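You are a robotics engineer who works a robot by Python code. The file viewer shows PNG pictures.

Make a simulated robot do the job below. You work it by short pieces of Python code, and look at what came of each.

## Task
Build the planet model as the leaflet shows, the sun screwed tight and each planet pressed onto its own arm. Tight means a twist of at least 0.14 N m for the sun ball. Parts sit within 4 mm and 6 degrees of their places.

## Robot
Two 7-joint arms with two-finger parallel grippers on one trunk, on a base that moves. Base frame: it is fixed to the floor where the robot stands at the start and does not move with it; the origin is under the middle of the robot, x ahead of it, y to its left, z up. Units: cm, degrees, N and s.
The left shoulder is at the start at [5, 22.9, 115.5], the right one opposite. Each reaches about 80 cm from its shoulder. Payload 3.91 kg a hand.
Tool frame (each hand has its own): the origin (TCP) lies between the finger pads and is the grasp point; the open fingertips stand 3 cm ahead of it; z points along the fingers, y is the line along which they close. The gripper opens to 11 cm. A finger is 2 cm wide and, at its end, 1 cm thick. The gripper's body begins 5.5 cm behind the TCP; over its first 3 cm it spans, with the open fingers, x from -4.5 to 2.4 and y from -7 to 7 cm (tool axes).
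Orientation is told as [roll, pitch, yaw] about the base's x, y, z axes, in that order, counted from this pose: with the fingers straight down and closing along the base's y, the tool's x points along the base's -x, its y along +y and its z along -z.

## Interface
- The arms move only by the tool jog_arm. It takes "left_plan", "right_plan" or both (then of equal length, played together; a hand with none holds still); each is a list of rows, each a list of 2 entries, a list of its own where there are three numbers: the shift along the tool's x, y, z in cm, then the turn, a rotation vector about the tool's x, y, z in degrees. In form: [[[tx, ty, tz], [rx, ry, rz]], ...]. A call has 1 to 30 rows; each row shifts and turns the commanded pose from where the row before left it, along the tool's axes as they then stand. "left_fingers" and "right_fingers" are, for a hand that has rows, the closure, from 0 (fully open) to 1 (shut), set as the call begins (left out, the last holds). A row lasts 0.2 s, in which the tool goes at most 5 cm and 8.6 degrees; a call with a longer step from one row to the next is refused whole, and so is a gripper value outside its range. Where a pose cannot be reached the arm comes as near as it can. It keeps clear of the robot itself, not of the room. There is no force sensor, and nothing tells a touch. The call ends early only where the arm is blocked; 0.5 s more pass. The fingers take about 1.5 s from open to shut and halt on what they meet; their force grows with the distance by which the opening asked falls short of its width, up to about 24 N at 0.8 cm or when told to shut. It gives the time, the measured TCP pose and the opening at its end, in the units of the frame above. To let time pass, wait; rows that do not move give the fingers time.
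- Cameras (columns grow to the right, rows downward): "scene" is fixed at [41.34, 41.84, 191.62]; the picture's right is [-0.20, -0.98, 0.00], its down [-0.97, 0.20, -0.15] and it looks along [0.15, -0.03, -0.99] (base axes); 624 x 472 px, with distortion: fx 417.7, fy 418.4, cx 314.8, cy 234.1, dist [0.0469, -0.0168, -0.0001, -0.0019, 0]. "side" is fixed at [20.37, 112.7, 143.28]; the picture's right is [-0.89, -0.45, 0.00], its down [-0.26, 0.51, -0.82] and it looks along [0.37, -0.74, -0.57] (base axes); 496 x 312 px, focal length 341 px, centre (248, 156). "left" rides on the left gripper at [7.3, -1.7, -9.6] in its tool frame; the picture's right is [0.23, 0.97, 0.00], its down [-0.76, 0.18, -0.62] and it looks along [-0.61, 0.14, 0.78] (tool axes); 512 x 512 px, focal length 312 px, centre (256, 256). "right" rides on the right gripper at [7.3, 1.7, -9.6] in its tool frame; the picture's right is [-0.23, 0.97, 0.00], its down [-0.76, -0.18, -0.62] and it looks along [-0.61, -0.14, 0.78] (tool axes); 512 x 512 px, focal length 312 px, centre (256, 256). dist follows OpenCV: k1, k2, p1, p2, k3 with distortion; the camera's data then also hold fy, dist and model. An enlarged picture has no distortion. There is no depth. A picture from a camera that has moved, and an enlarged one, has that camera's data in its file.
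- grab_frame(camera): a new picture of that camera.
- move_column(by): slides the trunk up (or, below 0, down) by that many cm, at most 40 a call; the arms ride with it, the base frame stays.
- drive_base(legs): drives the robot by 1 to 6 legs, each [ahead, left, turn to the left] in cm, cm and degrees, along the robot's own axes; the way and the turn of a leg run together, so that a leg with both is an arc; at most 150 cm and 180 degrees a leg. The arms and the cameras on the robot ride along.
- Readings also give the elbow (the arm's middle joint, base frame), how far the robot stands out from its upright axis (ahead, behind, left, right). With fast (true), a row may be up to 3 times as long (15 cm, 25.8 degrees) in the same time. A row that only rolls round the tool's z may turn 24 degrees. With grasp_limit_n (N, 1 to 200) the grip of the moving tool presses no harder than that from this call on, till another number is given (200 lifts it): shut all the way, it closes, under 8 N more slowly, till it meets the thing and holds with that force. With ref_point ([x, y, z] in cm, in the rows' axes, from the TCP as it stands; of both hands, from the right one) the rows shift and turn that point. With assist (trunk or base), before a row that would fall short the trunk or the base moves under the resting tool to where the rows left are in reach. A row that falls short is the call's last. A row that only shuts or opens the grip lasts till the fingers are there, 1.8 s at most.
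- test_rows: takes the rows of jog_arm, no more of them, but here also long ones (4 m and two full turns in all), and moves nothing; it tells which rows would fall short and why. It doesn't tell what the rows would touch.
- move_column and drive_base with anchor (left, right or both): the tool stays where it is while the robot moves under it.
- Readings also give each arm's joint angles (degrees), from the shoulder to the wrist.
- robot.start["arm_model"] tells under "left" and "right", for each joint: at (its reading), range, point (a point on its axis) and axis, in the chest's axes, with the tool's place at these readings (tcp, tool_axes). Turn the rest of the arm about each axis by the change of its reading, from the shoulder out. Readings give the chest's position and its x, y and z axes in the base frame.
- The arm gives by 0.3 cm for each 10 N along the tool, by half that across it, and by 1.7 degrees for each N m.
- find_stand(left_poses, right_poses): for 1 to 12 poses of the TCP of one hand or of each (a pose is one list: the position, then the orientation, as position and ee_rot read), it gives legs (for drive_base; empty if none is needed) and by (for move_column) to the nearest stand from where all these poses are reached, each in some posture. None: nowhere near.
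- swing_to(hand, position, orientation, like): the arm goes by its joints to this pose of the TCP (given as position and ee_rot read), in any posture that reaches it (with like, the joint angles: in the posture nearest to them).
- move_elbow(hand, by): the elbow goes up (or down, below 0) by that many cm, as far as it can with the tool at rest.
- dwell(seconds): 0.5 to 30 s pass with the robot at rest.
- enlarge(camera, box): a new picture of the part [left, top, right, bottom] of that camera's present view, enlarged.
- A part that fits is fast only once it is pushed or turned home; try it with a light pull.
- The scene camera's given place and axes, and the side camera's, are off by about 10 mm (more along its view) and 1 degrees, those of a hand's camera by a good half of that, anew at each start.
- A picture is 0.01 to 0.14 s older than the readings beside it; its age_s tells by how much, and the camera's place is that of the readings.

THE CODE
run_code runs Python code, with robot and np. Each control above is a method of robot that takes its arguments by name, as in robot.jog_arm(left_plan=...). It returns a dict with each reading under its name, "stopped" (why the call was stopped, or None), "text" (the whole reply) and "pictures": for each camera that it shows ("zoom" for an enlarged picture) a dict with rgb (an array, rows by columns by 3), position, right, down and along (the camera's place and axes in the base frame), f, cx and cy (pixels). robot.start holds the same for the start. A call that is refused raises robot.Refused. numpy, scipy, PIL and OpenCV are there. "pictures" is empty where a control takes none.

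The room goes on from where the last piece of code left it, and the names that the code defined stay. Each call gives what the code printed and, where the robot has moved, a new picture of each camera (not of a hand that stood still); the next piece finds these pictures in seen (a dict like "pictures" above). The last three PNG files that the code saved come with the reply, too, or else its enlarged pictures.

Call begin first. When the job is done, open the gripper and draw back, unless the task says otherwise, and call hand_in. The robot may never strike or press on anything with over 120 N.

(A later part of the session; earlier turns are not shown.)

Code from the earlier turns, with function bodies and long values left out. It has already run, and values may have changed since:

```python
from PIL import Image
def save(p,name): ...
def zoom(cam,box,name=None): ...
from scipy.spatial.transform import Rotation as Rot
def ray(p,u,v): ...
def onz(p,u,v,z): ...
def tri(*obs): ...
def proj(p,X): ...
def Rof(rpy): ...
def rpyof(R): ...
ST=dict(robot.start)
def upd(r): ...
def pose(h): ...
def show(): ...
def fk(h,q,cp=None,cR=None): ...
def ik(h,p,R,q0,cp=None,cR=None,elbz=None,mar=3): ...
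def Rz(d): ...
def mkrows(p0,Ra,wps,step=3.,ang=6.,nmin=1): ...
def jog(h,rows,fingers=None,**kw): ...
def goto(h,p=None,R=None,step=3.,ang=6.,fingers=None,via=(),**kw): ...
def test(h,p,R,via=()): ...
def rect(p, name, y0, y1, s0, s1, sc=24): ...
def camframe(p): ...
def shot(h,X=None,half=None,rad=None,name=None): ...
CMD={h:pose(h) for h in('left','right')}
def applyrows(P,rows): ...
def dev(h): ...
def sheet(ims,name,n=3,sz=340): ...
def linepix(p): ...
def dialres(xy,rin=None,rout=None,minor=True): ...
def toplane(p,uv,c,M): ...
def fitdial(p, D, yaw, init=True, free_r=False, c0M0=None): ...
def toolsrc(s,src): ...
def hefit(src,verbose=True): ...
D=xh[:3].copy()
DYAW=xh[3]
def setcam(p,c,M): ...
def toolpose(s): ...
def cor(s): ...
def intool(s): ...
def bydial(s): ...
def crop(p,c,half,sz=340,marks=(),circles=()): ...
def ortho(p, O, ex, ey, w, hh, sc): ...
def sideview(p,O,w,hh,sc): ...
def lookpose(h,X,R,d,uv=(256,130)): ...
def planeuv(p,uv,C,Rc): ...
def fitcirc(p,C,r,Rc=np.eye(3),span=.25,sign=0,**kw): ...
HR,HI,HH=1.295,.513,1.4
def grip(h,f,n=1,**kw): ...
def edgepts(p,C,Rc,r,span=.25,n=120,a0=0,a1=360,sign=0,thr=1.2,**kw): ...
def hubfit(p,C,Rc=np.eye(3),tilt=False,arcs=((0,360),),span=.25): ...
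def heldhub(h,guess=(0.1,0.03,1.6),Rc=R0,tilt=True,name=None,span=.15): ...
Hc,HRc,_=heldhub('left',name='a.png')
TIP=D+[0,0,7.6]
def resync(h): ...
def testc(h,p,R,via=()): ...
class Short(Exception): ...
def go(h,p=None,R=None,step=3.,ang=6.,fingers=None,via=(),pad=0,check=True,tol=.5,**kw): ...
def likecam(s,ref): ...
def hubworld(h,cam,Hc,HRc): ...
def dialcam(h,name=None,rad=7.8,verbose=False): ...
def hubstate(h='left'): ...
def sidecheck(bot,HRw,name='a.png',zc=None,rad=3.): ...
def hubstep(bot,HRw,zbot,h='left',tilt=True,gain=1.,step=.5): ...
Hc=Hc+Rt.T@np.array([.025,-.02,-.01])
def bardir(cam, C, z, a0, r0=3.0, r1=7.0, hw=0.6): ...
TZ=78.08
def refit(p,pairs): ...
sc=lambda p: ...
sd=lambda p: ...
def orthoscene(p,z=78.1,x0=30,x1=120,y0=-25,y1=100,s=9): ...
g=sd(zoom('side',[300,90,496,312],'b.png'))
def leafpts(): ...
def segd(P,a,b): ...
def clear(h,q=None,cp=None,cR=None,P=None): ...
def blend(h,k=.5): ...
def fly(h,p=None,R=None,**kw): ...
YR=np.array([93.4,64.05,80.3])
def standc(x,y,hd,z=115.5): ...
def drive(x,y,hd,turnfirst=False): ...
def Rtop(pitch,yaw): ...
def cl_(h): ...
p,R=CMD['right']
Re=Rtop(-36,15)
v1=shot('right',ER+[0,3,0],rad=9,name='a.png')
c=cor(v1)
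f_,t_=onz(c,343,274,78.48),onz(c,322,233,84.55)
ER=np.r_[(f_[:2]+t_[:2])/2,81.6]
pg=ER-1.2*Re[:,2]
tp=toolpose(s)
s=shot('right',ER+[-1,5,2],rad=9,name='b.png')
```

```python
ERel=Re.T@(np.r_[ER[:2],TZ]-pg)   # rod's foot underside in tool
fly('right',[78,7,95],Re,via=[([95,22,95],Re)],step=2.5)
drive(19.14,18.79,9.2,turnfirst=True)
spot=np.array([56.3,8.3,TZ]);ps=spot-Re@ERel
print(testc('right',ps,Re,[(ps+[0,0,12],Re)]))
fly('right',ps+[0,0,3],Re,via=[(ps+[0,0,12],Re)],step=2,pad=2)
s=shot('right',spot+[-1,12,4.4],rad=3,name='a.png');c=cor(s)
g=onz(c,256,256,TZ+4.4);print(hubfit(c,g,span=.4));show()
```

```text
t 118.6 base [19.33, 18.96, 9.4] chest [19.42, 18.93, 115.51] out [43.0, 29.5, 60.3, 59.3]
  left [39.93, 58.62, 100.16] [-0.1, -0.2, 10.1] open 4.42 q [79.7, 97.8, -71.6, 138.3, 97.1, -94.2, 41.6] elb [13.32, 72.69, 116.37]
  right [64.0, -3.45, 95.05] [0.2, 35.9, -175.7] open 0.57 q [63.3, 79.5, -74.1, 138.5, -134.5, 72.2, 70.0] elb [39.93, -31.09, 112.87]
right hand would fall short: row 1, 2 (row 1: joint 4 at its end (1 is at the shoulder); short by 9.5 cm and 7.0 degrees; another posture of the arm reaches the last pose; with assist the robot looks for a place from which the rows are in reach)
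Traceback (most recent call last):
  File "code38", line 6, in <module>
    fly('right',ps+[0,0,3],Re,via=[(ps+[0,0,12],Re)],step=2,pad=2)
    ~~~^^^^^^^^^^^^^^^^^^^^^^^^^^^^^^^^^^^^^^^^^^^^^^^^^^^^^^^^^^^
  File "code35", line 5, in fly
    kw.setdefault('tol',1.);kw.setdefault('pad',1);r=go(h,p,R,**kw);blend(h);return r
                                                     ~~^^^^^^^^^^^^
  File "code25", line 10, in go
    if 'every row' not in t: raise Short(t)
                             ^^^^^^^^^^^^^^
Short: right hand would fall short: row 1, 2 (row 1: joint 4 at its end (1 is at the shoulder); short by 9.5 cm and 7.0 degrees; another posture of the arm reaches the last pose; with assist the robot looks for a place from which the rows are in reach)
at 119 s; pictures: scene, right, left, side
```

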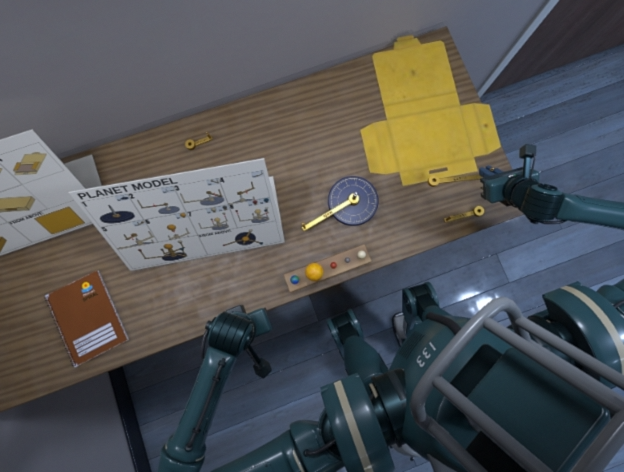

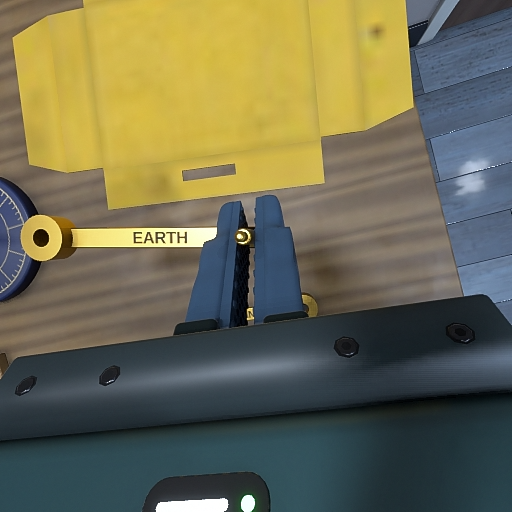

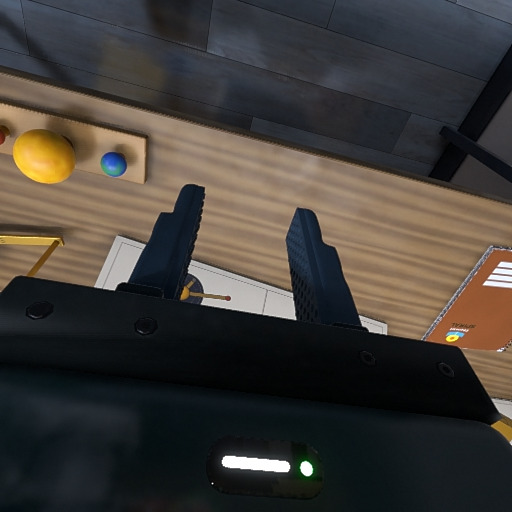

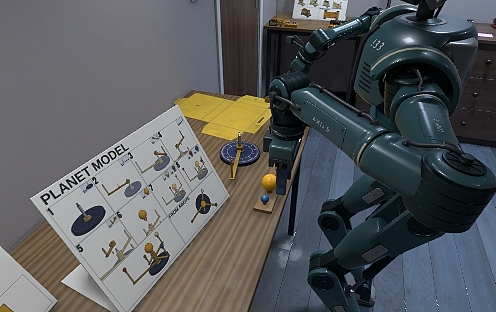

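```python
fly('right',[70,3,95],Re)
drive(9.3,17.2,9.3)
print(testc('right',ps,Re,[(ps+[0,0,12],Re)]))
fly('right',ps+[0,0,3],Re,via=[(ps+[0,0,12],Re)],step=2,pad=2)
s=shot('right',spot+[-1,12,4.4],rad=3,name='a.png');c=cor(s);show()
```

```text
t 121.3 base [9.96, 17.21, 9.4] chest [9.63, 17.28, 115.46] out [49.8, 29.5, 60.3, 56.5]
  left [30.18, 56.96, 99.95] [-0.1, -0.1, 10.1] open 4.42 q [79.7, 97.8, -71.6, 138.3, 97.1, -94.2, 41.6] elb [3.7, 70.99, 116.47]
  right [60.14, 1.35, 95.04] [-0.1, 35.9, -164.9] open 0.57 q [65.8, 64.3, -73.0, 125.3, -131.1, 71.2, 58.2] elb [36.8, -28.6, 109.75]
every row is in reach
t 123.9 base [9.91, 17.2, 9.4] chest [9.59, 17.37, 115.5] out [46.4, 29.5, 60.3, 52.0]
  left [30.12, 56.95, 100.13] [-0.1, -0.1, 10.1] open 4.42 q [79.7, 97.8, -71.5, 138.3, 97.1, -94.3, 41.6] elb [3.7, 70.99, 116.47]
  right [55.58, 8.17, 85.42] [-0.1, 35.9, -164.9] open 0.57 q [55.0, 51.0, -81.7, 124.9, -153.0, 74.1, 73.3] elb [39.23, -24.14, 103.6]
at 124 s; pictures: scene, right, left, side, a.png
```

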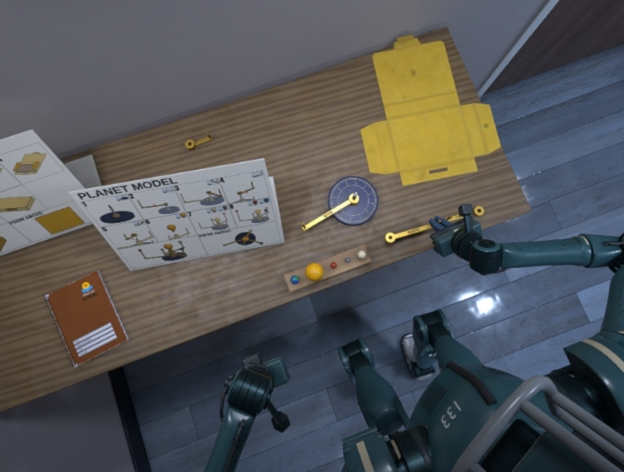

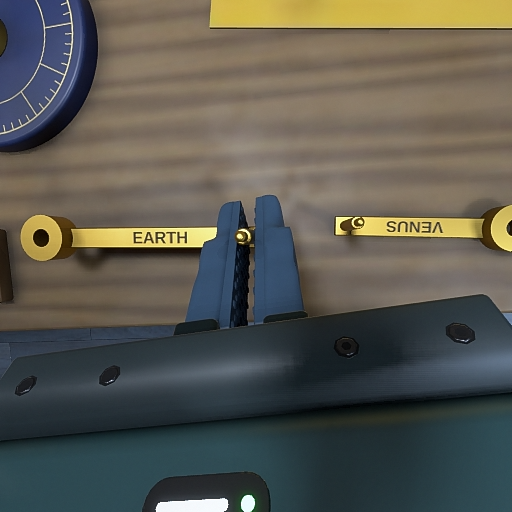

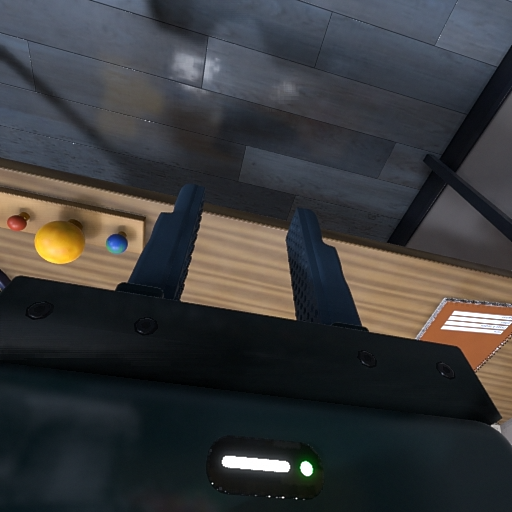

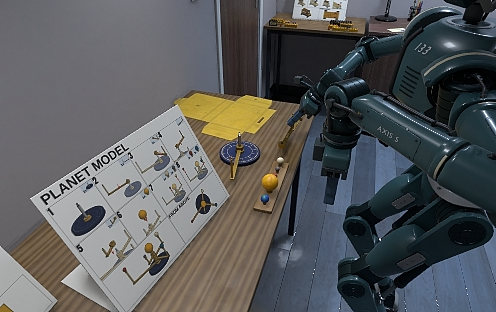

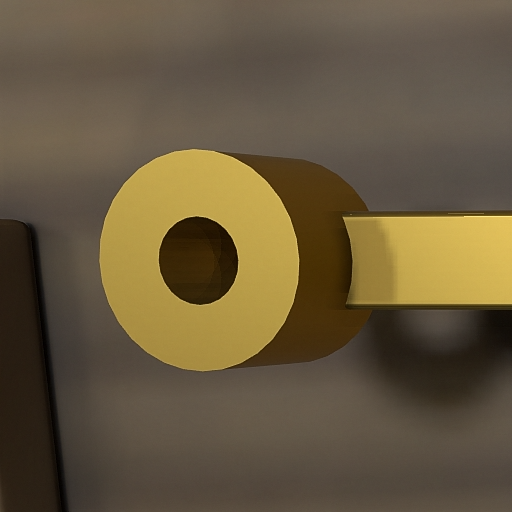

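```python
g=onz(c,199,260,TZ+4.4);C,Rc,e,fr=hubfit(c,g,span=.2,tilt=True);print(C,np.degrees(Rc[:2,2]),e,fr)
dz=max(2.6,min(3.1,C[2]-1.4-TZ+.05))
p,R=CMD['right'];go('right',p-[0,0,dz],R,step=.6,pad=2)
grip('right',.75,2)
p,R=CMD['right'];fly('right',p+[-1.2,-.3,9],R,step=1.5)
s=shot('right',name='a.png');show()
```

```text
[55.138 20.672 82.273] [ 0.257 -0.182] 0.0014724728755822758 1.0
t 128.3 base [9.91, 17.2, 9.4] chest [9.69, 17.3, 115.32] out [45.2, 29.5, 60.3, 52.9]
  left [30.12, 56.94, 100.13] [-0.1, -0.1, 10.1] open 4.42 q [79.8, 97.8, -71.4, 138.2, 97.3, -94.4, 41.6] elb [3.65, 70.71, 116.62]
  right [54.28, 7.76, 91.61] [-0.2, 35.9, -164.9] open 2.73 q [60.6, 53.3, -77.1, 132.7, -144.2, 81.8, 72.6] elb [39.62, -24.88, 105.71]
at 128 s; pictures: scene, right, side, a.png
```

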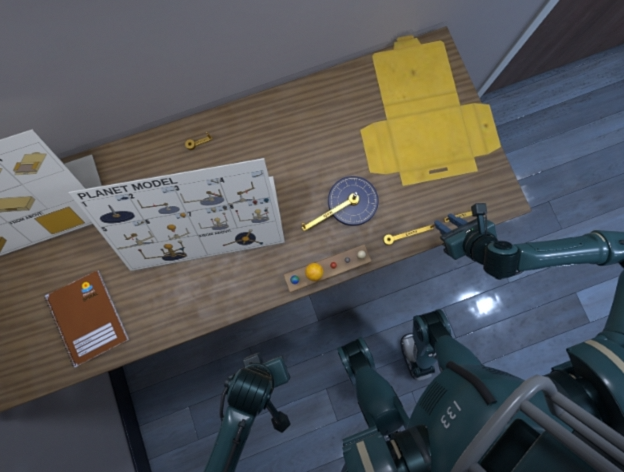

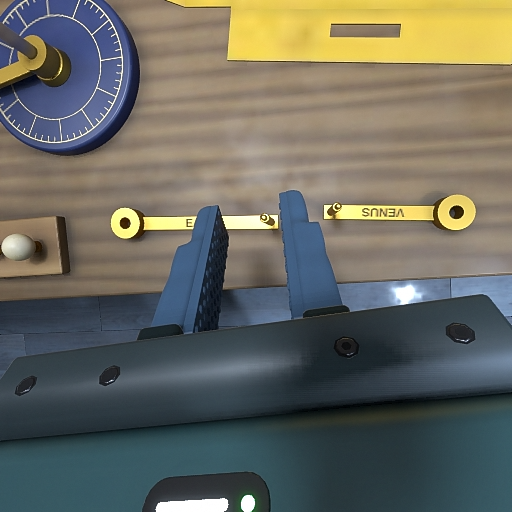

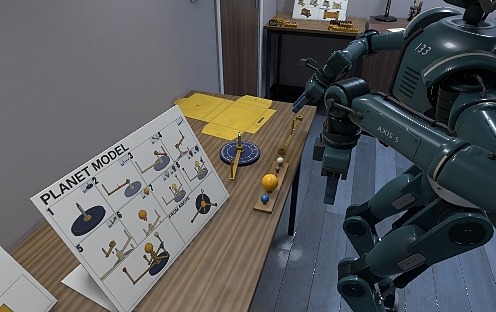

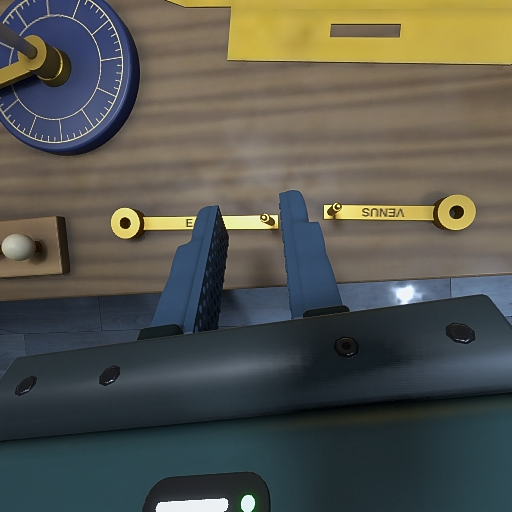

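```python
c=cor(s);EH2=onz(c,125,222,79.48);VH=onz(c,457,212,79.48);VE=onz(c,333,212,78.48);print(EH2,VH,VE)
for st,pit,yaw in(((25.5,35,46),-45,65),((25.5,35,46),-45,75),((25.5,35,46),-45,85),((25.5,35,46),-52,80),((26,33,50),-50,80),((26,33,50),-50,90)):
    R=Rtop(pit,yaw);p=YR-1.8*R[:,2];cp,cR=standc(*st)
    for ez in(100,108):
        q,e=ik('right',p,R,[60,30,-80,50,-100,50,20],cp,cR,elbz=ez);print(st,pit,yaw,q.round(),round(e,2),fk('right',q,cp,cR)[2][3].round(),{k:float(v) for k,v in clear('right',q,cp,cR).items()})
```

```text
[55.14  20.619 79.48 ] [58.12  -5.457 79.48 ] [57.481  3.357 78.48 ]
(25.5, 35, 46) -45 65 [  52.   39.  -60.   62. -116.   36.   -2.] 0.0 [ 73.  25. 101.] {'upper': 16.8, 'fore': 6.8, 'wrist': 8.1, 'body': 5.9, 'cam': 16.8, 'wall': 5.0}
(25.5, 35, 46) -45 65 [  71.   42.  -97.   62. -101.   21.    8.] 0.0 [ 75.  26. 107.] {'upper': 16.0, 'fore': 6.3, 'wrist': 8.1, 'body': 5.9, 'cam': 16.8, 'wall': 5.0}
(25.5, 35, 46) -45 75 [  52.   37.  -56.   56. -100.   39.  -27.] 0.0 [ 73.  26. 101.] {'upper': 16.1, 'fore': 8.1, 'wrist': 9.6, 'body': 7.4, 'cam': 17.3, 'wall': 5.0}
(25.5, 35, 46) -45 75 [ 68.  41. -91.  56. -74.  25. -28.] 0.0 [ 75.  26. 106.] {'upper': 15.7, 'fore': 7.7, 'wrist': 9.6, 'body': 7.4, 'cam': 17.3, 'wall': 5.0}
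(25.5, 35, 46) -45 85 [ 53.  34. -51.  47. -90.  46. -49.] 0.0 [ 72.  27. 101.] {'upper': 14.3, 'fore': 8.6, 'wrist': 11.0, 'body': 8.5, 'cam': 17.9, 'wall': 3.8}
(25.5, 35, 46) -45 85 [ 67.  38. -86.  47. -59.  35. -54.] 0.0 [ 74.  27. 106.] {'upper': 14.4, 'fore': 8.5, 'wrist': 11.0, 'body': 8.5, 'cam': 17.9, 'wall': 3.8}
(25.5, 35, 46) -52 80 [ 50.  38. -55.  53. -83.  35. -47.] 0.0 [ 72.  25. 100.] {'upper': 16.7, 'fore': 9.8, 'wrist': 9.9, 'body': 7.6, 'cam': 17.2, 'wall': 4.7}
(25.5, 35, 46) -52 80 [ 64.  41. -86.  53. -54.  24. -55.] 0.01 [ 74.  25. 105.] {'upper': 16.5, 'fore': 9.6, 'wrist': 9.9, 'body': 7.6, 'cam': 17.2, 'wall': 4.7}
(26, 33, 50) -50 80 [ 49.  41. -54.  57. -89.  35. -39.] 0.0 [ 74.  24. 100.] {'upper': 17.4, 'fore': 10.1, 'wrist': 10.0, 'body': 7.7, 'cam': 17.3, 'wall': 4.7}
(26, 33, 50) -50 80 [ 64.  45. -86.  57. -61.  23. -46.] 0.0 [ 76.  25. 105.] {'upper': 17.0, 'fore': 9.8, 'wrist': 10.0, 'body': 7.7, 'cam': 17.3, 'wall': 4.7}
(26, 33, 50) -50 90 [ 50.  37. -48.  46. -79.  46. -61.] 0.0 [ 73.  27. 100.] {'upper': 15.2, 'fore': 10.5, 'wrist': 11.5, 'body': 9.0, 'cam': 18.0, 'wall': 3.0}
(26, 33, 50) -50 90 [ 63.  42. -82.  46. -47.  36. -69.] 0.0 [ 76.  27. 105.] {'upper': 15.2, 'fore': 10.3, 'wrist': 11.5, 'body': 9.0, 'cam': 18.0, 'wall': 3.0}
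at 128 s; pictures: none, as the robot has not moved
```

```python
cp=np.array(ST['chest position']);pw=cp*[1,1,0]+Rz(9.4)@np.array([38,-43,102.])
fly('right',pw,Rtop(-30,15),via=[([58,0,100],Rtop(-30,15))]);show()
drive(25.5,35,46);cl_('right');cl_('left')
Ry_=Rtop(-45,78)
fly('right',[88,42,97],Ry_,step=2.5);cl_('right')
```

```text
t 131.1 base [9.91, 17.2, 9.4] chest [9.7, 17.31, 115.27] out [40.9, 29.5, 60.3, 59.6]
  left [30.12, 56.95, 100.13] [-0.1, -0.1, 10.1] open 4.42 q [79.9, 97.8, -71.3, 138.2, 97.3, -94.5, 41.6] elb [3.65, 70.71, 116.62]
  right [53.85, -18.9, 102.3] [0.4, 30.1, -165.0] open 2.73 q [67.9, 104.3, -64.7, 125.6, -93.4, 61.4, 19.5] elb [18.34, -35.4, 118.38]
t 134.8 base [25.25, 34.77, 45.5] chest [25.29, 34.75, 115.28] out [41.0, 29.5, 60.3, 59.6]
  left [18.72, 78.87, 100.09] [-0.1, -0.2, 46.0] open 4.42 q [79.9, 97.8, -71.3, 138.2, 97.3, -94.5, 41.6] elb [-10.98, 74.87, 116.33]
  right [82.57, 31.53, 102.24] [0.5, 30.1, -129.1] open 2.73 q [67.9, 104.1, -64.6, 125.5, -93.5, 61.6, 19.7] elb [63.21, -2.49, 118.25]
right clear {'upper': 34.3, 'fore': 23.1, 'wrist': 16.1, 'body': 13.5, 'cam': 19.2, 'wall': 21.0} q [67.9, 104.1, -64.6, 125.5, -93.5, 61.6, 19.7]
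left clear {'upper': 53.1, 'fore': 51.3, 'wrist': 45.7, 'body': 42.4, 'cam': 53.0, 'wall': 71.7} q [79.9, 97.8, -71.3, 138.2, 97.3, -94.5, 41.6]
right clear {'upper': 33.7, 'fore': 17.8, 'wrist': 11.5, 'body': 9.1, 'cam': 14.6, 'wall': 13.8} q [62.6, 86.0, -70.2, 103.5, -76.6, 40.5, -23.9]
at 136 s; pictures: scene, right, left, side
```

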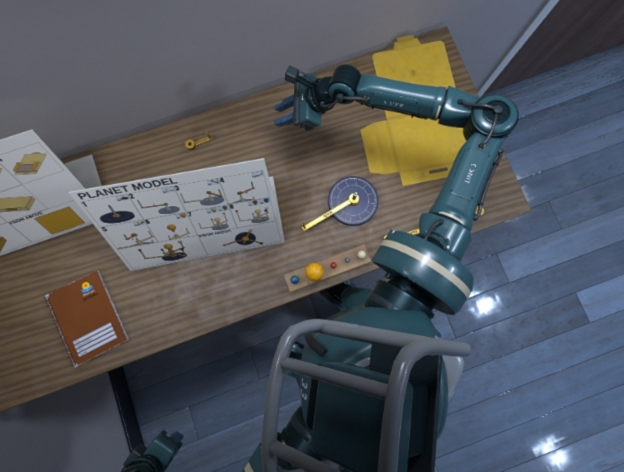

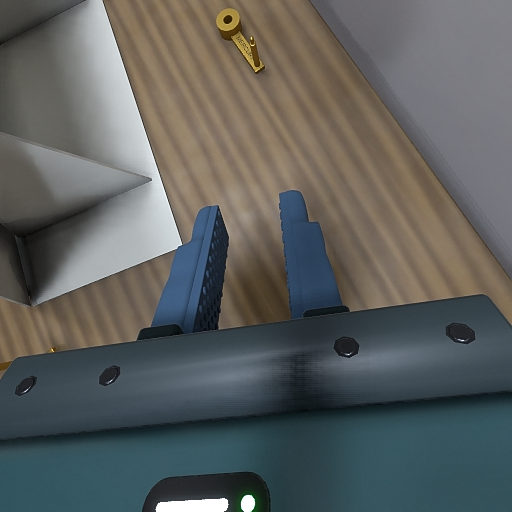

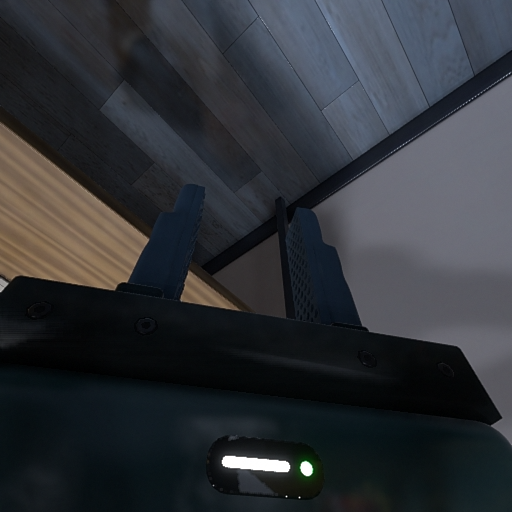

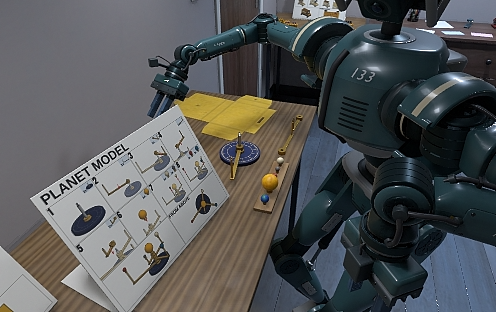

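```python
fly('right',[91,51,92],Ry_,step=2);cl_('right')
fly('right',YR-8*Ry_[:,2],Ry_,step=1.5,pad=2);cl_('right');show()
v1=shot('right',YR+[-.5,2.5,0],rad=6,name='a.png')
```

```text
right clear {'upper': 29.0, 'fore': 11.9, 'wrist': 9.8, 'body': 8.4, 'cam': 14.6, 'wall': 9.3} q [63.4, 66.9, -73.1, 87.4, -84.8, 38.7, -21.0]
right clear {'upper': 21.9, 'fore': 9.5, 'wrist': 9.5, 'body': 8.6, 'cam': 16.7, 'wall': 6.7} q [61.9, 50.2, -74.1, 69.4, -86.9, 35.3, -25.0]
t 140.0 base [25.24, 34.77, 45.5] chest [25.38, 34.79, 115.63] out [67.4, 29.5, 60.3, 52.0]
  left [18.69, 78.86, 100.09] [-0.1, -0.1, 46.1] open 4.42 q [79.5, 97.9, -71.7, 138.3, 96.8, -94.0, 41.6] elb [-11.12, 74.55, 116.72]
  right [92.02, 58.33, 85.96] [0.4, 45.0, -101.8] open 2.73 q [61.9, 50.2, -74.1, 69.4, -86.9, 35.3, -25.0] elb [74.92, 19.87, 106.28]
at 140 s; pictures: scene, right, side, a.png
```

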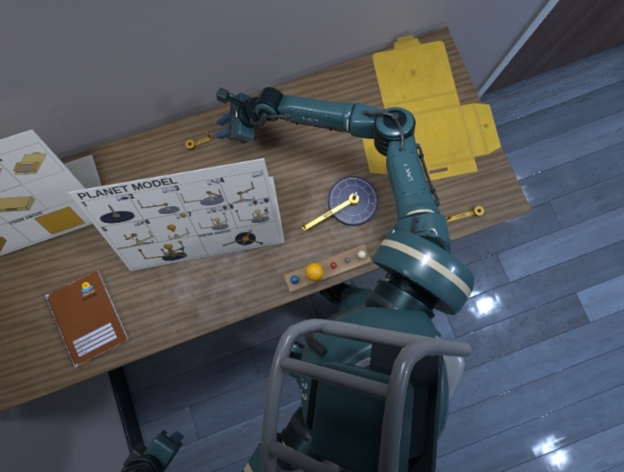

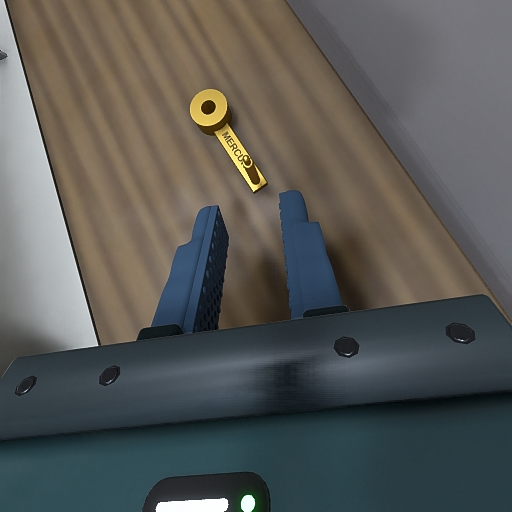

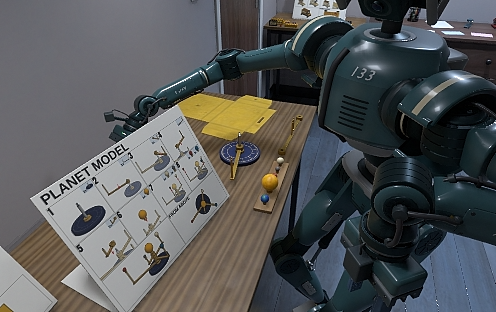

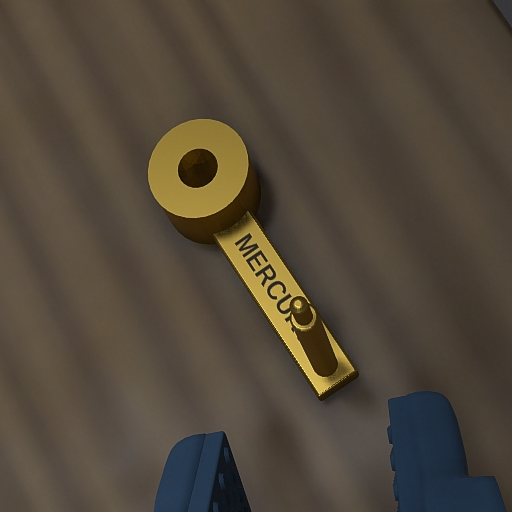

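```python
c=cor(v1);f_,t_=onz(c,326,364,78.48),onz(c,299,304,82.05);hb=hubfit(c,onz(c,198,168,79.48),span=.15);print(f_,t_,hb[0],hb[2:])
YR=np.r_[(f_[:2]+t_[:2])/2,80.5]
pg=YR-1.8*Ry_[:,2]
fly('right',pg-2.5*Ry_[:,2],Ry_,step=1.5);go('right',pg,Ry_,step=.8,pad=1)
s=shot('right',YR,rad=5,name='a.png');tp=toolpose(s);print('rod in tool',tp[1].T@(YR-tp[0]));cl_('right')
grip('right',1.,2);print(ST['right_opening'])
go('right',pg+[0,-.5,3],Ry_,step=.8,pad=2)
s=shot('right',YR+[-.5,2.5,2],rad=6,name='b.png');show()
```

```text
[93.338 64.124 78.48 ] [93.338 64.167 82.05 ] [92.16  69.715 79.517] (np.float64(0.0023893379892629962), np.float64(1.0))
rod in tool [ 0.008 -0.043  1.64 ]
right clear {'upper': 15.4, 'fore': 8.0, 'wrist': 10.0, 'body': 7.7, 'cam': 17.4, 'wall': 5.0} q [60.4, 37.3, -72.1, 51.5, -83.0, 34.3, -35.4]
0.51
t 144.8 base [25.25, 34.77, 45.5] chest [25.39, 34.81, 115.63] out [70.3, 29.5, 60.3, 48.4]
  left [18.7, 78.87, 100.09] [-0.1, 0.0, 46.1] open 4.42 q [79.5, 97.9, -71.7, 138.3, 96.8, -94.0, 41.6] elb [-11.12, 74.55, 116.72]
  right [93.09, 62.46, 84.75] [0.4, 45.0, -101.8] open 0.51 q [63.0, 41.1, -73.3, 57.5, -85.3, 36.1, -29.8] elb [74.27, 24.88, 105.02]
at 145 s; pictures: scene, right, side, a.png, b.png
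```

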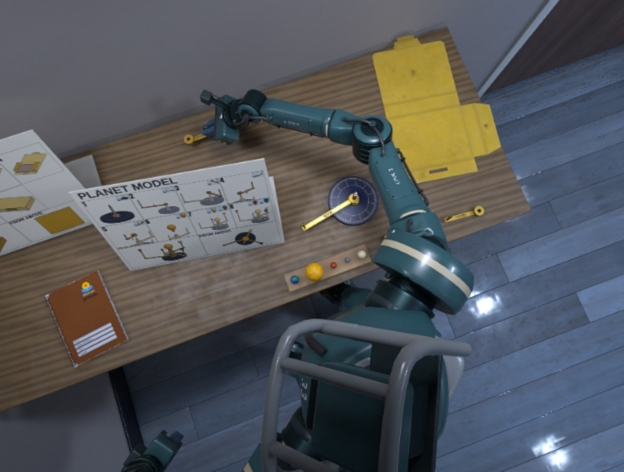

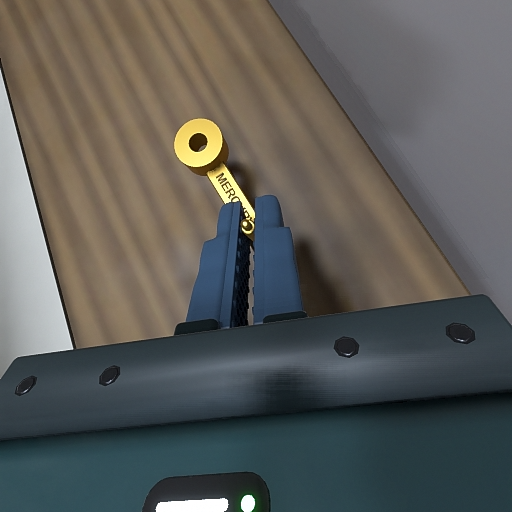

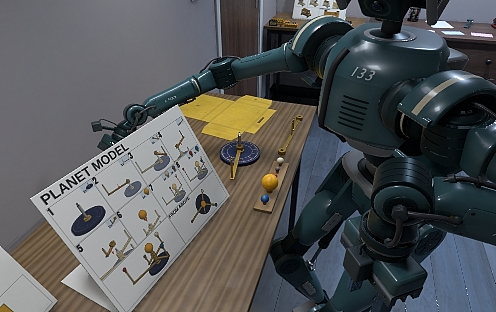

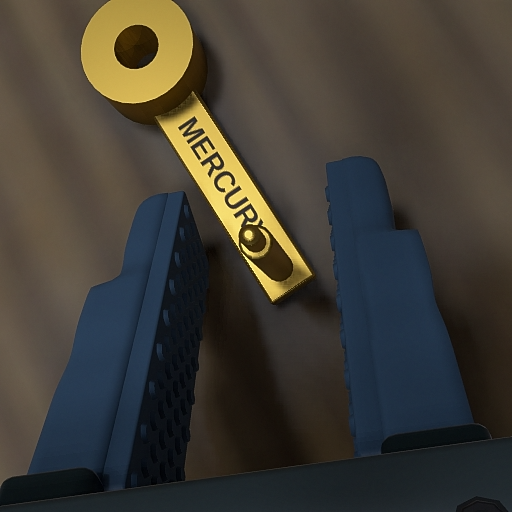

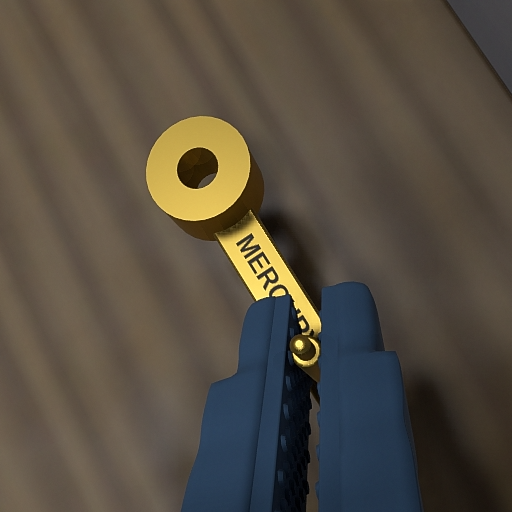

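```python
YRel=Ry_.T@(np.r_[YR[:2],TZ]-pg)
fly('right',[88,40,97],Ry_,via=[([92,57,87],Ry_),([91,51,92],Ry_)],step=2);cl_('right')
fly('right',[85,31,99],Rtop(-45,60),step=2.5);cl_('right')
drive(14,15,9.3,turnfirst=True)
Rs=Rtop(-45,58);spot=np.array([63.5,2.,TZ]);ps=spot-Rs@YRel
print(testc('right',ps,Rs,[(ps+[0,0,12],Rs)]))
fly('right',ps+[0,0,4],Rs,via=[(ps+[0,0,12],Rs)],step=2,pad=2)
hb=spot+5.75*np.array([np.cos(np.radians(82)),np.sin(np.radians(82)),0])+[0,0,5.4]
s=shot('right',hb,rad=3,name='a.png');c=cor(s);show()
```

```text
right clear {'upper': 34.1, 'fore': 19.5, 'wrist': 13.0, 'body': 10.7, 'cam': 15.7, 'wall': 14.1} q [58.9, 89.3, -68.3, 104.3, -72.8, 39.0, -28.1]
right clear {'upper': 34.3, 'fore': 25.2, 'wrist': 18.3, 'body': 15.8, 'cam': 20.7, 'wall': 18.2} q [62.4, 109.8, -75.8, 121.3, -85.3, 30.3, -4.2]
t 153.2 base [14.03, 15.09, 9.1] chest [14.13, 15.22, 115.6] out [42.3, 29.5, 60.3, 58.3]
  left [34.73, 54.82, 100.0] [-0.1, -0.2, 9.8] open 4.42 q [79.5, 97.9, -71.8, 138.3, 96.7, -93.9, 41.6] elb [8.16, 68.78, 116.79]
  right [60.06, -23.01, 99.07] [0.0, 44.8, -155.9] open 0.51 q [62.4, 109.7, -75.7, 121.3, -85.3, 30.3, -4.2] elb [19.96, -36.96, 120.07]
every row is in reach
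t 157.1 base [14.01, 15.05, 9.1] chest [13.97, 15.29, 115.82] out [48.6, 29.5, 60.3, 57.7]
  left [34.82, 54.76, 100.14] [-0.1, -0.3, 9.8] open 4.42 q [79.3, 97.9, -72.0, 138.4, 96.5, -93.6, 41.5] elb [8.34, 68.9, 116.82]
  right [62.83, 0.9, 85.8] [0.2, 45.1, -122.1] open 0.51 q [51.8, 68.9, -77.4, 112.8, -107.4, 29.0, -6.1] elb [37.77, -32.88, 108.33]
at 157 s; pictures: scene, right, left, side, a.png
```

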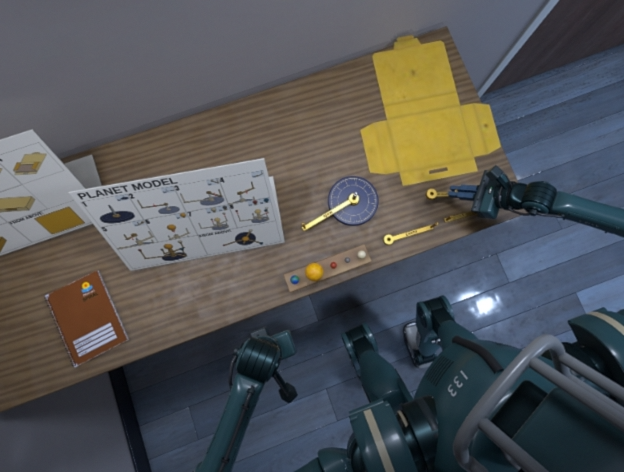

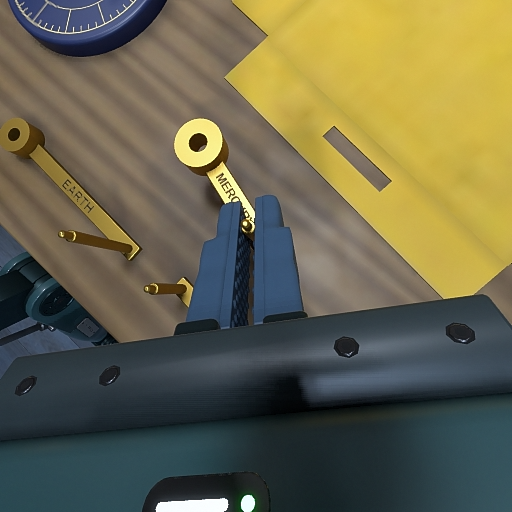

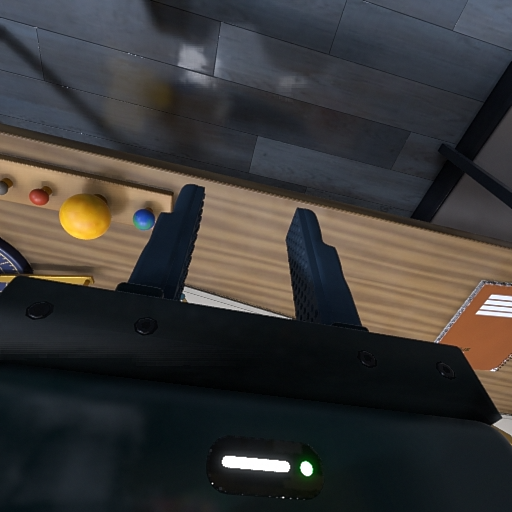

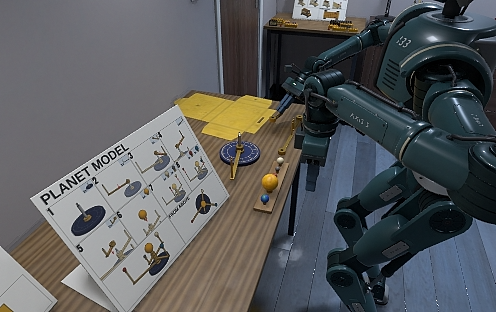

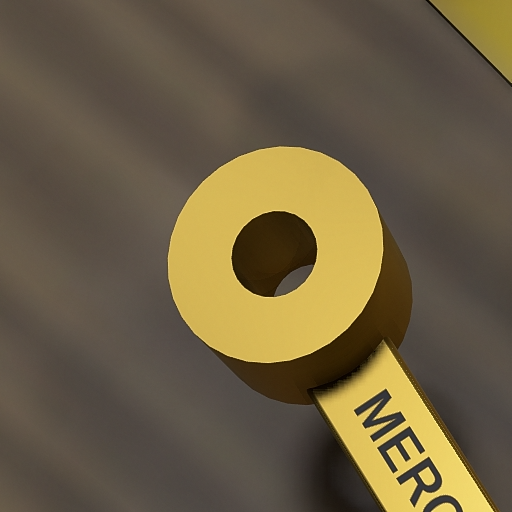

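```python
C,Rc,e,fr=hubfit(c,onz(c,275,254,TZ+5.4),span=.2,tilt=True);print(C,np.degrees(Rc[:2,2]),e,fr);YH2=np.r_[C[:2],79.48]
dz=max(3.6,min(4.1,C[2]-1.4-TZ+.05))
p,R=CMD['right'];go('right',p-[0,0,dz],R,step=.6,pad=2)
grip('right',.78,2)
p,R=CMD['right'];fly('right',p+[0,-.5,10],R,step=1.5)
s=shot('right',name='a.png')
fly('right',[60,-22,100],Rtop(-30,30))
p,R=CMD['right'];fly('right',p,R@Rz(-179.9),via=[(p,R@Rz(-90))],ang=8,fingers=0)
drive(20.5,11,9.3)
```

```text
[64.448  7.534 83.585] [-0.273 -0.488] 0.001078099247108777 1.0
Traceback (most recent call last):
  File "code46", line 8, in <module>
    p,R=CMD['right'];fly('right',p,R@Rz(-179.9),via=[(p,R@Rz(-90))],ang=8,fingers=0)
                     ~~~^^^^^^^^^^^^^^^^^^^^^^^^^^^^^^^^^^^^^^^^^^^^^^^^^^^^^^^^^^^^
  File "code35", line 5, in fly
    kw.setdefault('tol',1.);kw.setdefault('pad',1);r=go(h,p,R,**kw);blend(h);return r
                                                     ~~^^^^^^^^^^^^
  File "code25", line 10, in go
    if 'every row' not in t: raise Short(t)
                             ^^^^^^^^^^^^^^
Short: right hand would fall short: row 2 (row 2: joint 7 at its end (1 is at the shoulder); short by 0.0 cm and 13.0 degrees; another posture of the arm reaches the last pose; with assist the robot looks for a place from which the rows are in reach)
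at 164 s; pictures: scene, right, side, a.png
```

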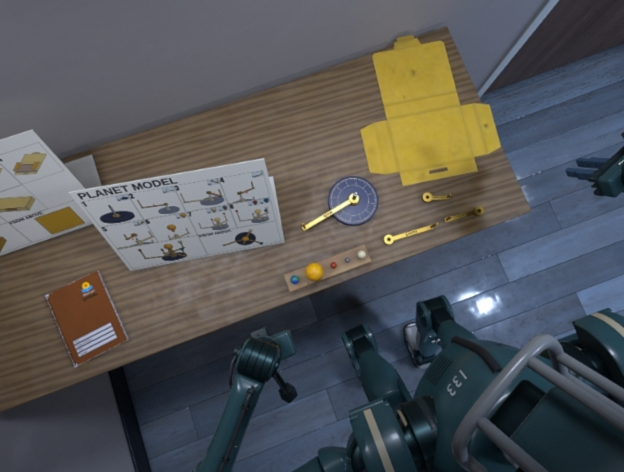

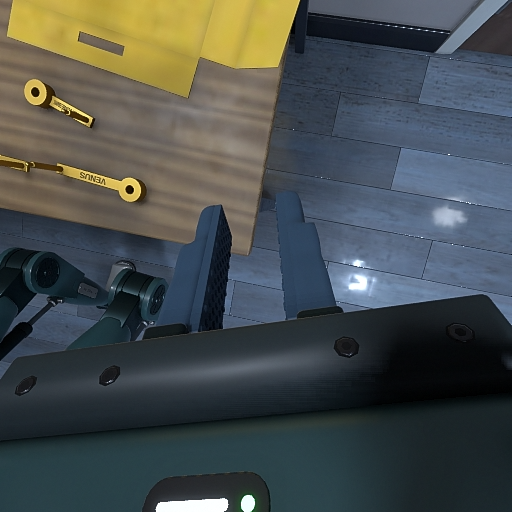

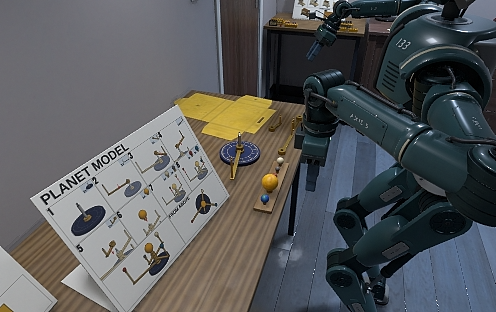

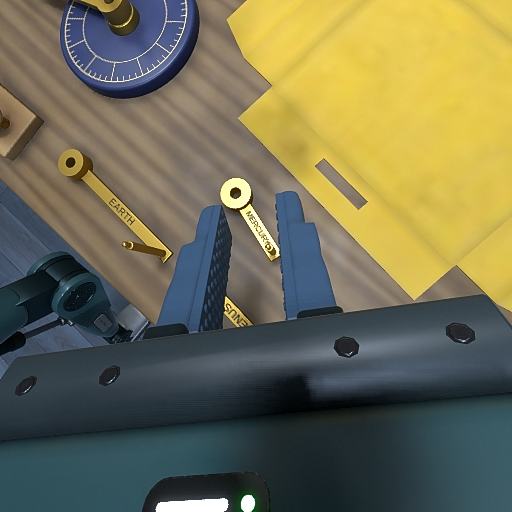

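```python
p,R=CMD['right'];fly('right',[58,-16,101],Rof([0,-10,5]),via=[(p,R@Rz(-90))],ang=8,fingers=0)
drive(20.5,11,9.3)
Rg=Rof([0,0,-84.6])
fly('left',np.r_[EH2[:2],93],Rg,via=[([50,38,100],Rof([0,0,-30])),([55,22,98],Rg)],fingers=.6);cl_('left')
def lookhub(g,name='a.png',tilt=False):
    s=shot('left',g,rad=3.6);c=cor(s)
    C,Rc,e,fr=hubfit(c,g,span=.45,tilt=tilt);tp=toolpose(s)
    print('hub',C,round(e,4),round(fr,2),'in tool',tp[1].T@(C-tp[0]))
    if name: Image.fromarray(crop(c,(256,256),256,600,circles=[(C,HR,Rc),(C,HI,Rc)])).save(name)
    return C,tp[1].T@(C-tp[0])
C,Ct=lookhub(EH2)
print(bardir(cor(shot('left')),C,78.48,-84.6,3,10))
```

```text
t 170.2 base [20.66, 11.5, 9.1] chest [20.67, 11.31, 115.62] out [42.0, 29.5, 60.2, 59.9]
  left [41.22, 50.81, 100.18] [-0.1, -0.2, 9.9] open 4.42 q [79.6, 97.8, -71.6, 138.3, 97.0, -94.1, 41.6] elb [14.95, 64.92, 116.77]
  right [64.65, -19.85, 100.83] [0.1, -10.0, 5.2] open 10.97 q [68.1, 83.7, -58.8, 120.5, -93.6, 91.6, -140.2] elb [39.14, -39.89, 114.62]
left clear {'upper': 19.0, 'fore': 20.0, 'wrist': 26.3, 'body': 26.1, 'cam': 24.5, 'wall': 47.0} q [77.4, 23.6, -84.1, 114.8, 79.7, -95.6, -3.4]
hub [55.092 20.569 79.457] 0.0019 0.99 in tool [ 0.073 -0.073 13.332]
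(np.float64(-84.66670417000304), np.float64(1.1800000000000002), np.float64(1.0))
at 174 s; pictures: scene, right, left, side, a.png
```

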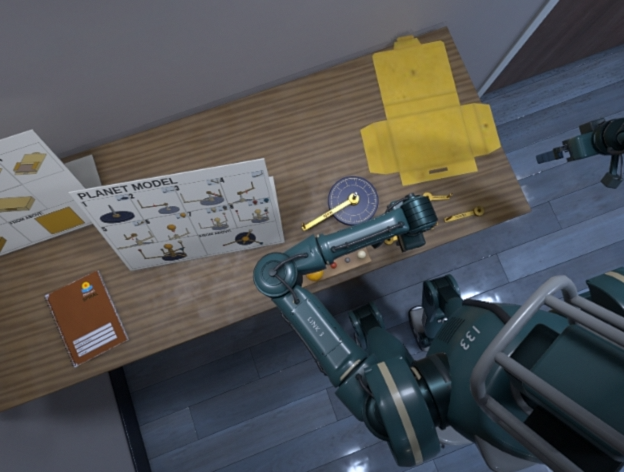

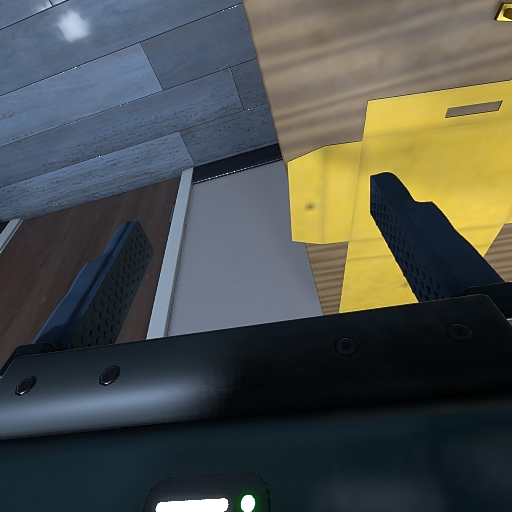

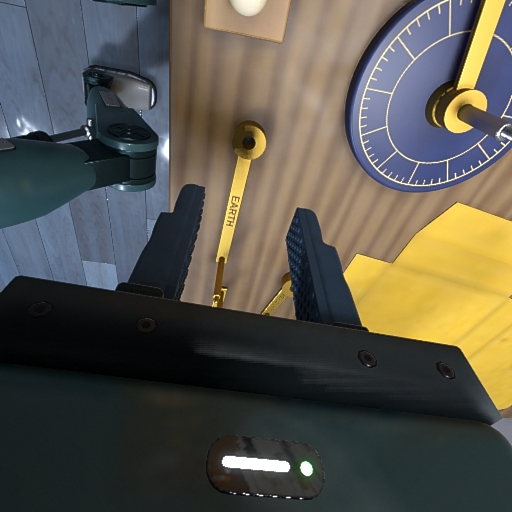

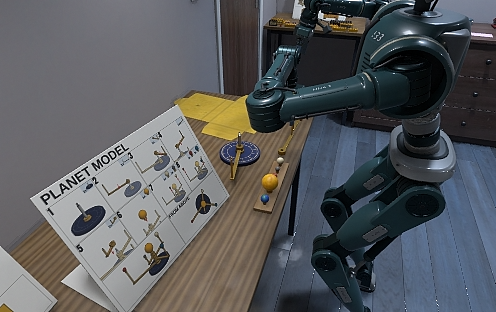

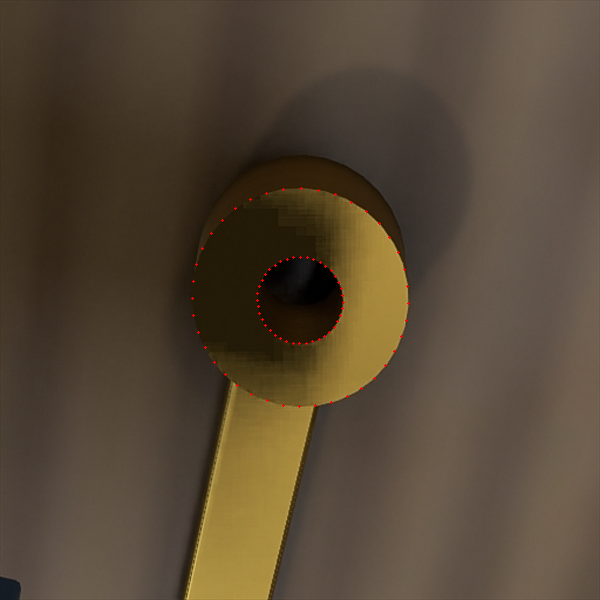

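```python
def pickhub(C,Rg):
    global Hc,HRc
    fly('left',np.r_[C[:2],84.5],Rg,step=2,pad=2)
    C,Ct=lookhub(np.r_[C[:2],79.48])
    d=Ct-np.array([0,.05,1.75]);assert abs(d[0])<.6 and abs(d[1])<.6 and 2.9<d[2]<3.6,d
    p,R=CMD['left'];go('left',p+R@d,R,step=1.,pad=1)
    grip('left',1.,2);print('opening',ST['left_opening'])
    p,R=CMD['left'];go('left',p+[0,0,4],R,step=1.,pad=2)
    Hc,HRc,_=heldhub('left',(0,.05,1.75),name='b.png',span=.25);show()
pickhub(C,Rg)
```

```text
hub [55.09  20.605 79.445] 0.0023 0.94 in tool [0.009 0.049 4.986]
opening 2.39
hub in tool [-0.076  0.059  1.9  ] axis tilt(deg) x,y [-0.374  0.267] 0.0026 0.98
t 179.3 base [20.7, 11.48, 9.1] chest [20.68, 11.21, 115.41] out [41.9, 29.5, 38.9, 59.9]
  left [54.98, 20.65, 85.38] [0.0, 0.0, -84.8] open 2.39 q [70.8, 23.8, -90.8, 111.5, 70.4, -88.6, -6.0] elb [47.38, 49.6, 105.79]
  right [64.66, -19.86, 100.86] [0.1, -10.0, 5.2] open 10.97 q [68.2, 83.6, -58.7, 120.5, -93.6, 91.7, -140.2] elb [39.27, -39.8, 114.4]
at 179 s; pictures: scene, left, side, a.png, b.png
```

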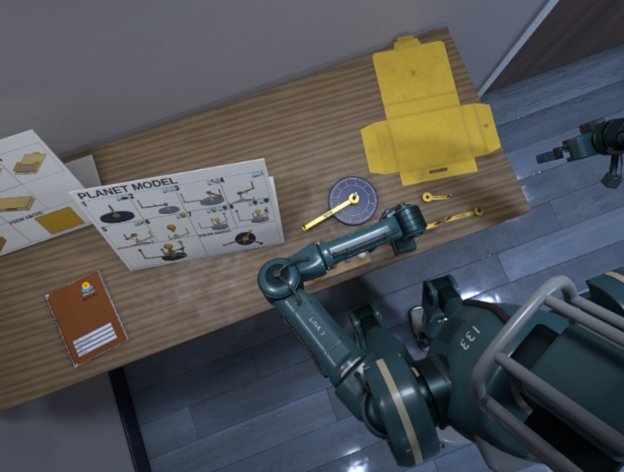

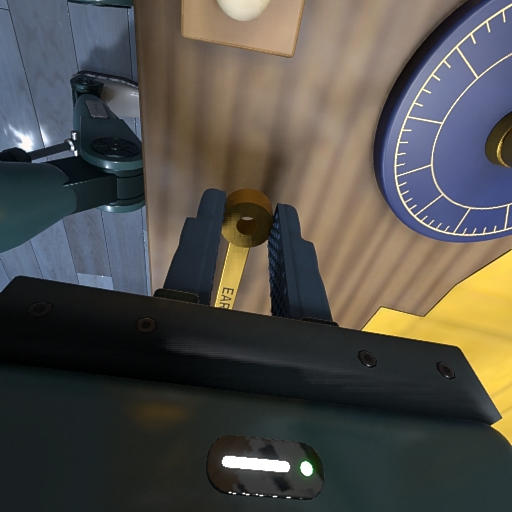

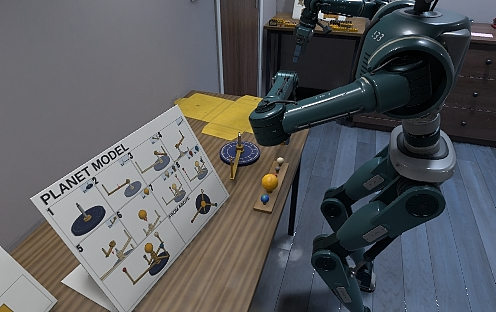

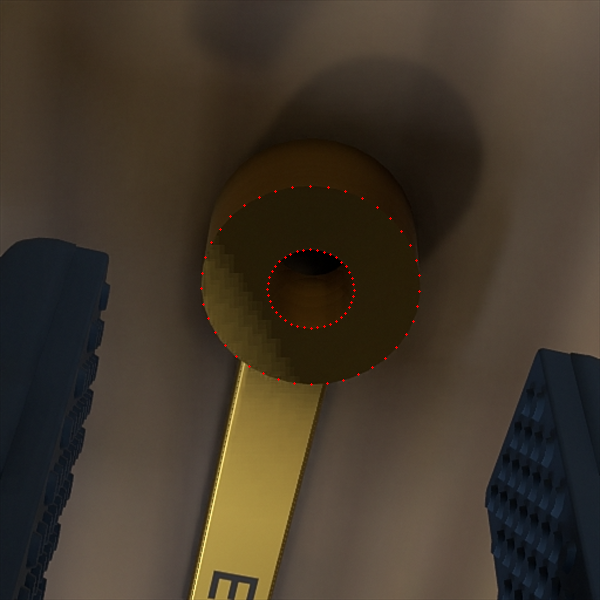

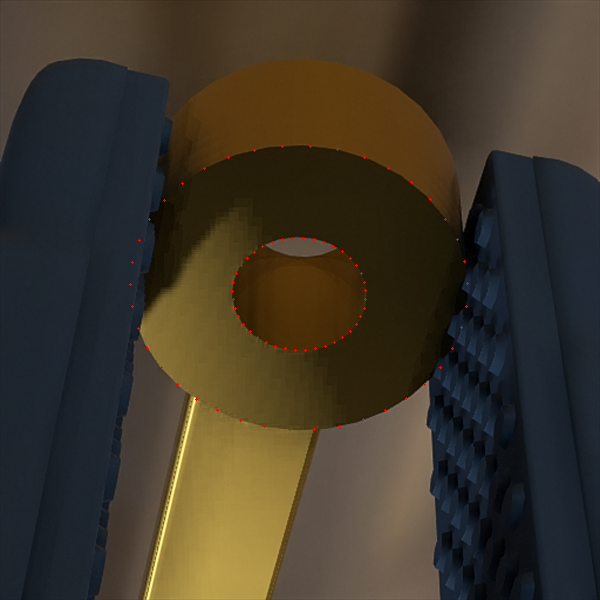

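```python
Rm=Rof([0,0,DYAW-130])
p,R=CMD['left']
fly('left',np.r_[D[:2],91.6],Rm,via=[(np.r_[p[:2],94],R),(np.r_[D[:2],94],Rm)],step=2.5,pad=2);cl_('left')
Rv=Rof([0,-46,76]);pv=lookpose('right',TIP,Rv,36,(256,235));print(pv,testc('right',pv,Rv,[([66,-8,98],Rof([0,-30,50]))]))
fly('right',pv,Rv,via=[([66,-8,98],Rof([0,-30,50]))],pad=2)
Hc,HRc,_=heldhub('left',Hc,name='b.png')
bot,HRw=hubstate();sidecheck(bot,HRw);show()
```

```text
left clear {'upper': 20.0, 'fore': 14.7, 'wrist': 14.8, 'body': 16.2, 'cam': 10.0, 'wall': 33.9} q [79.5, 25.7, -84.1, 88.3, 80.7, -91.0, -67.7]
[59.601  6.656 91.741] every row is in reach
hub in tool [-0.091  0.061  1.919] axis tilt(deg) x,y [-0.085  0.175] 0.0014 0.96
hub bottom rel dial [ 0.048 -0.101  9.025] axis [-0.001 -0.364] yaw -120.39 dev [ 0.075 -0.036  0.131] dialcorr [-0.041  0.067  0.039]
t 185.8 base [20.7, 11.48, 9.1] chest [20.67, 11.34, 115.61] out [54.9, 29.5, 40.8, 55.7]
  left [67.76, 27.89, 91.79] [-0.1, -0.2, -120.5] open 2.39 q [79.7, 25.7, -84.3, 88.4, 80.9, -90.9, -67.6] elb [48.02, 50.6, 110.38]
  right [59.57, 6.68, 91.76] [-0.1, -46.0, 75.8] open 10.97 q [96.5, 60.4, -121.8, 130.5, -115.6, 22.7, -166.5] elb [50.07, -33.68, 116.5]
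at 186 s; pictures: scene, right, left, side, b.png, a.png
```

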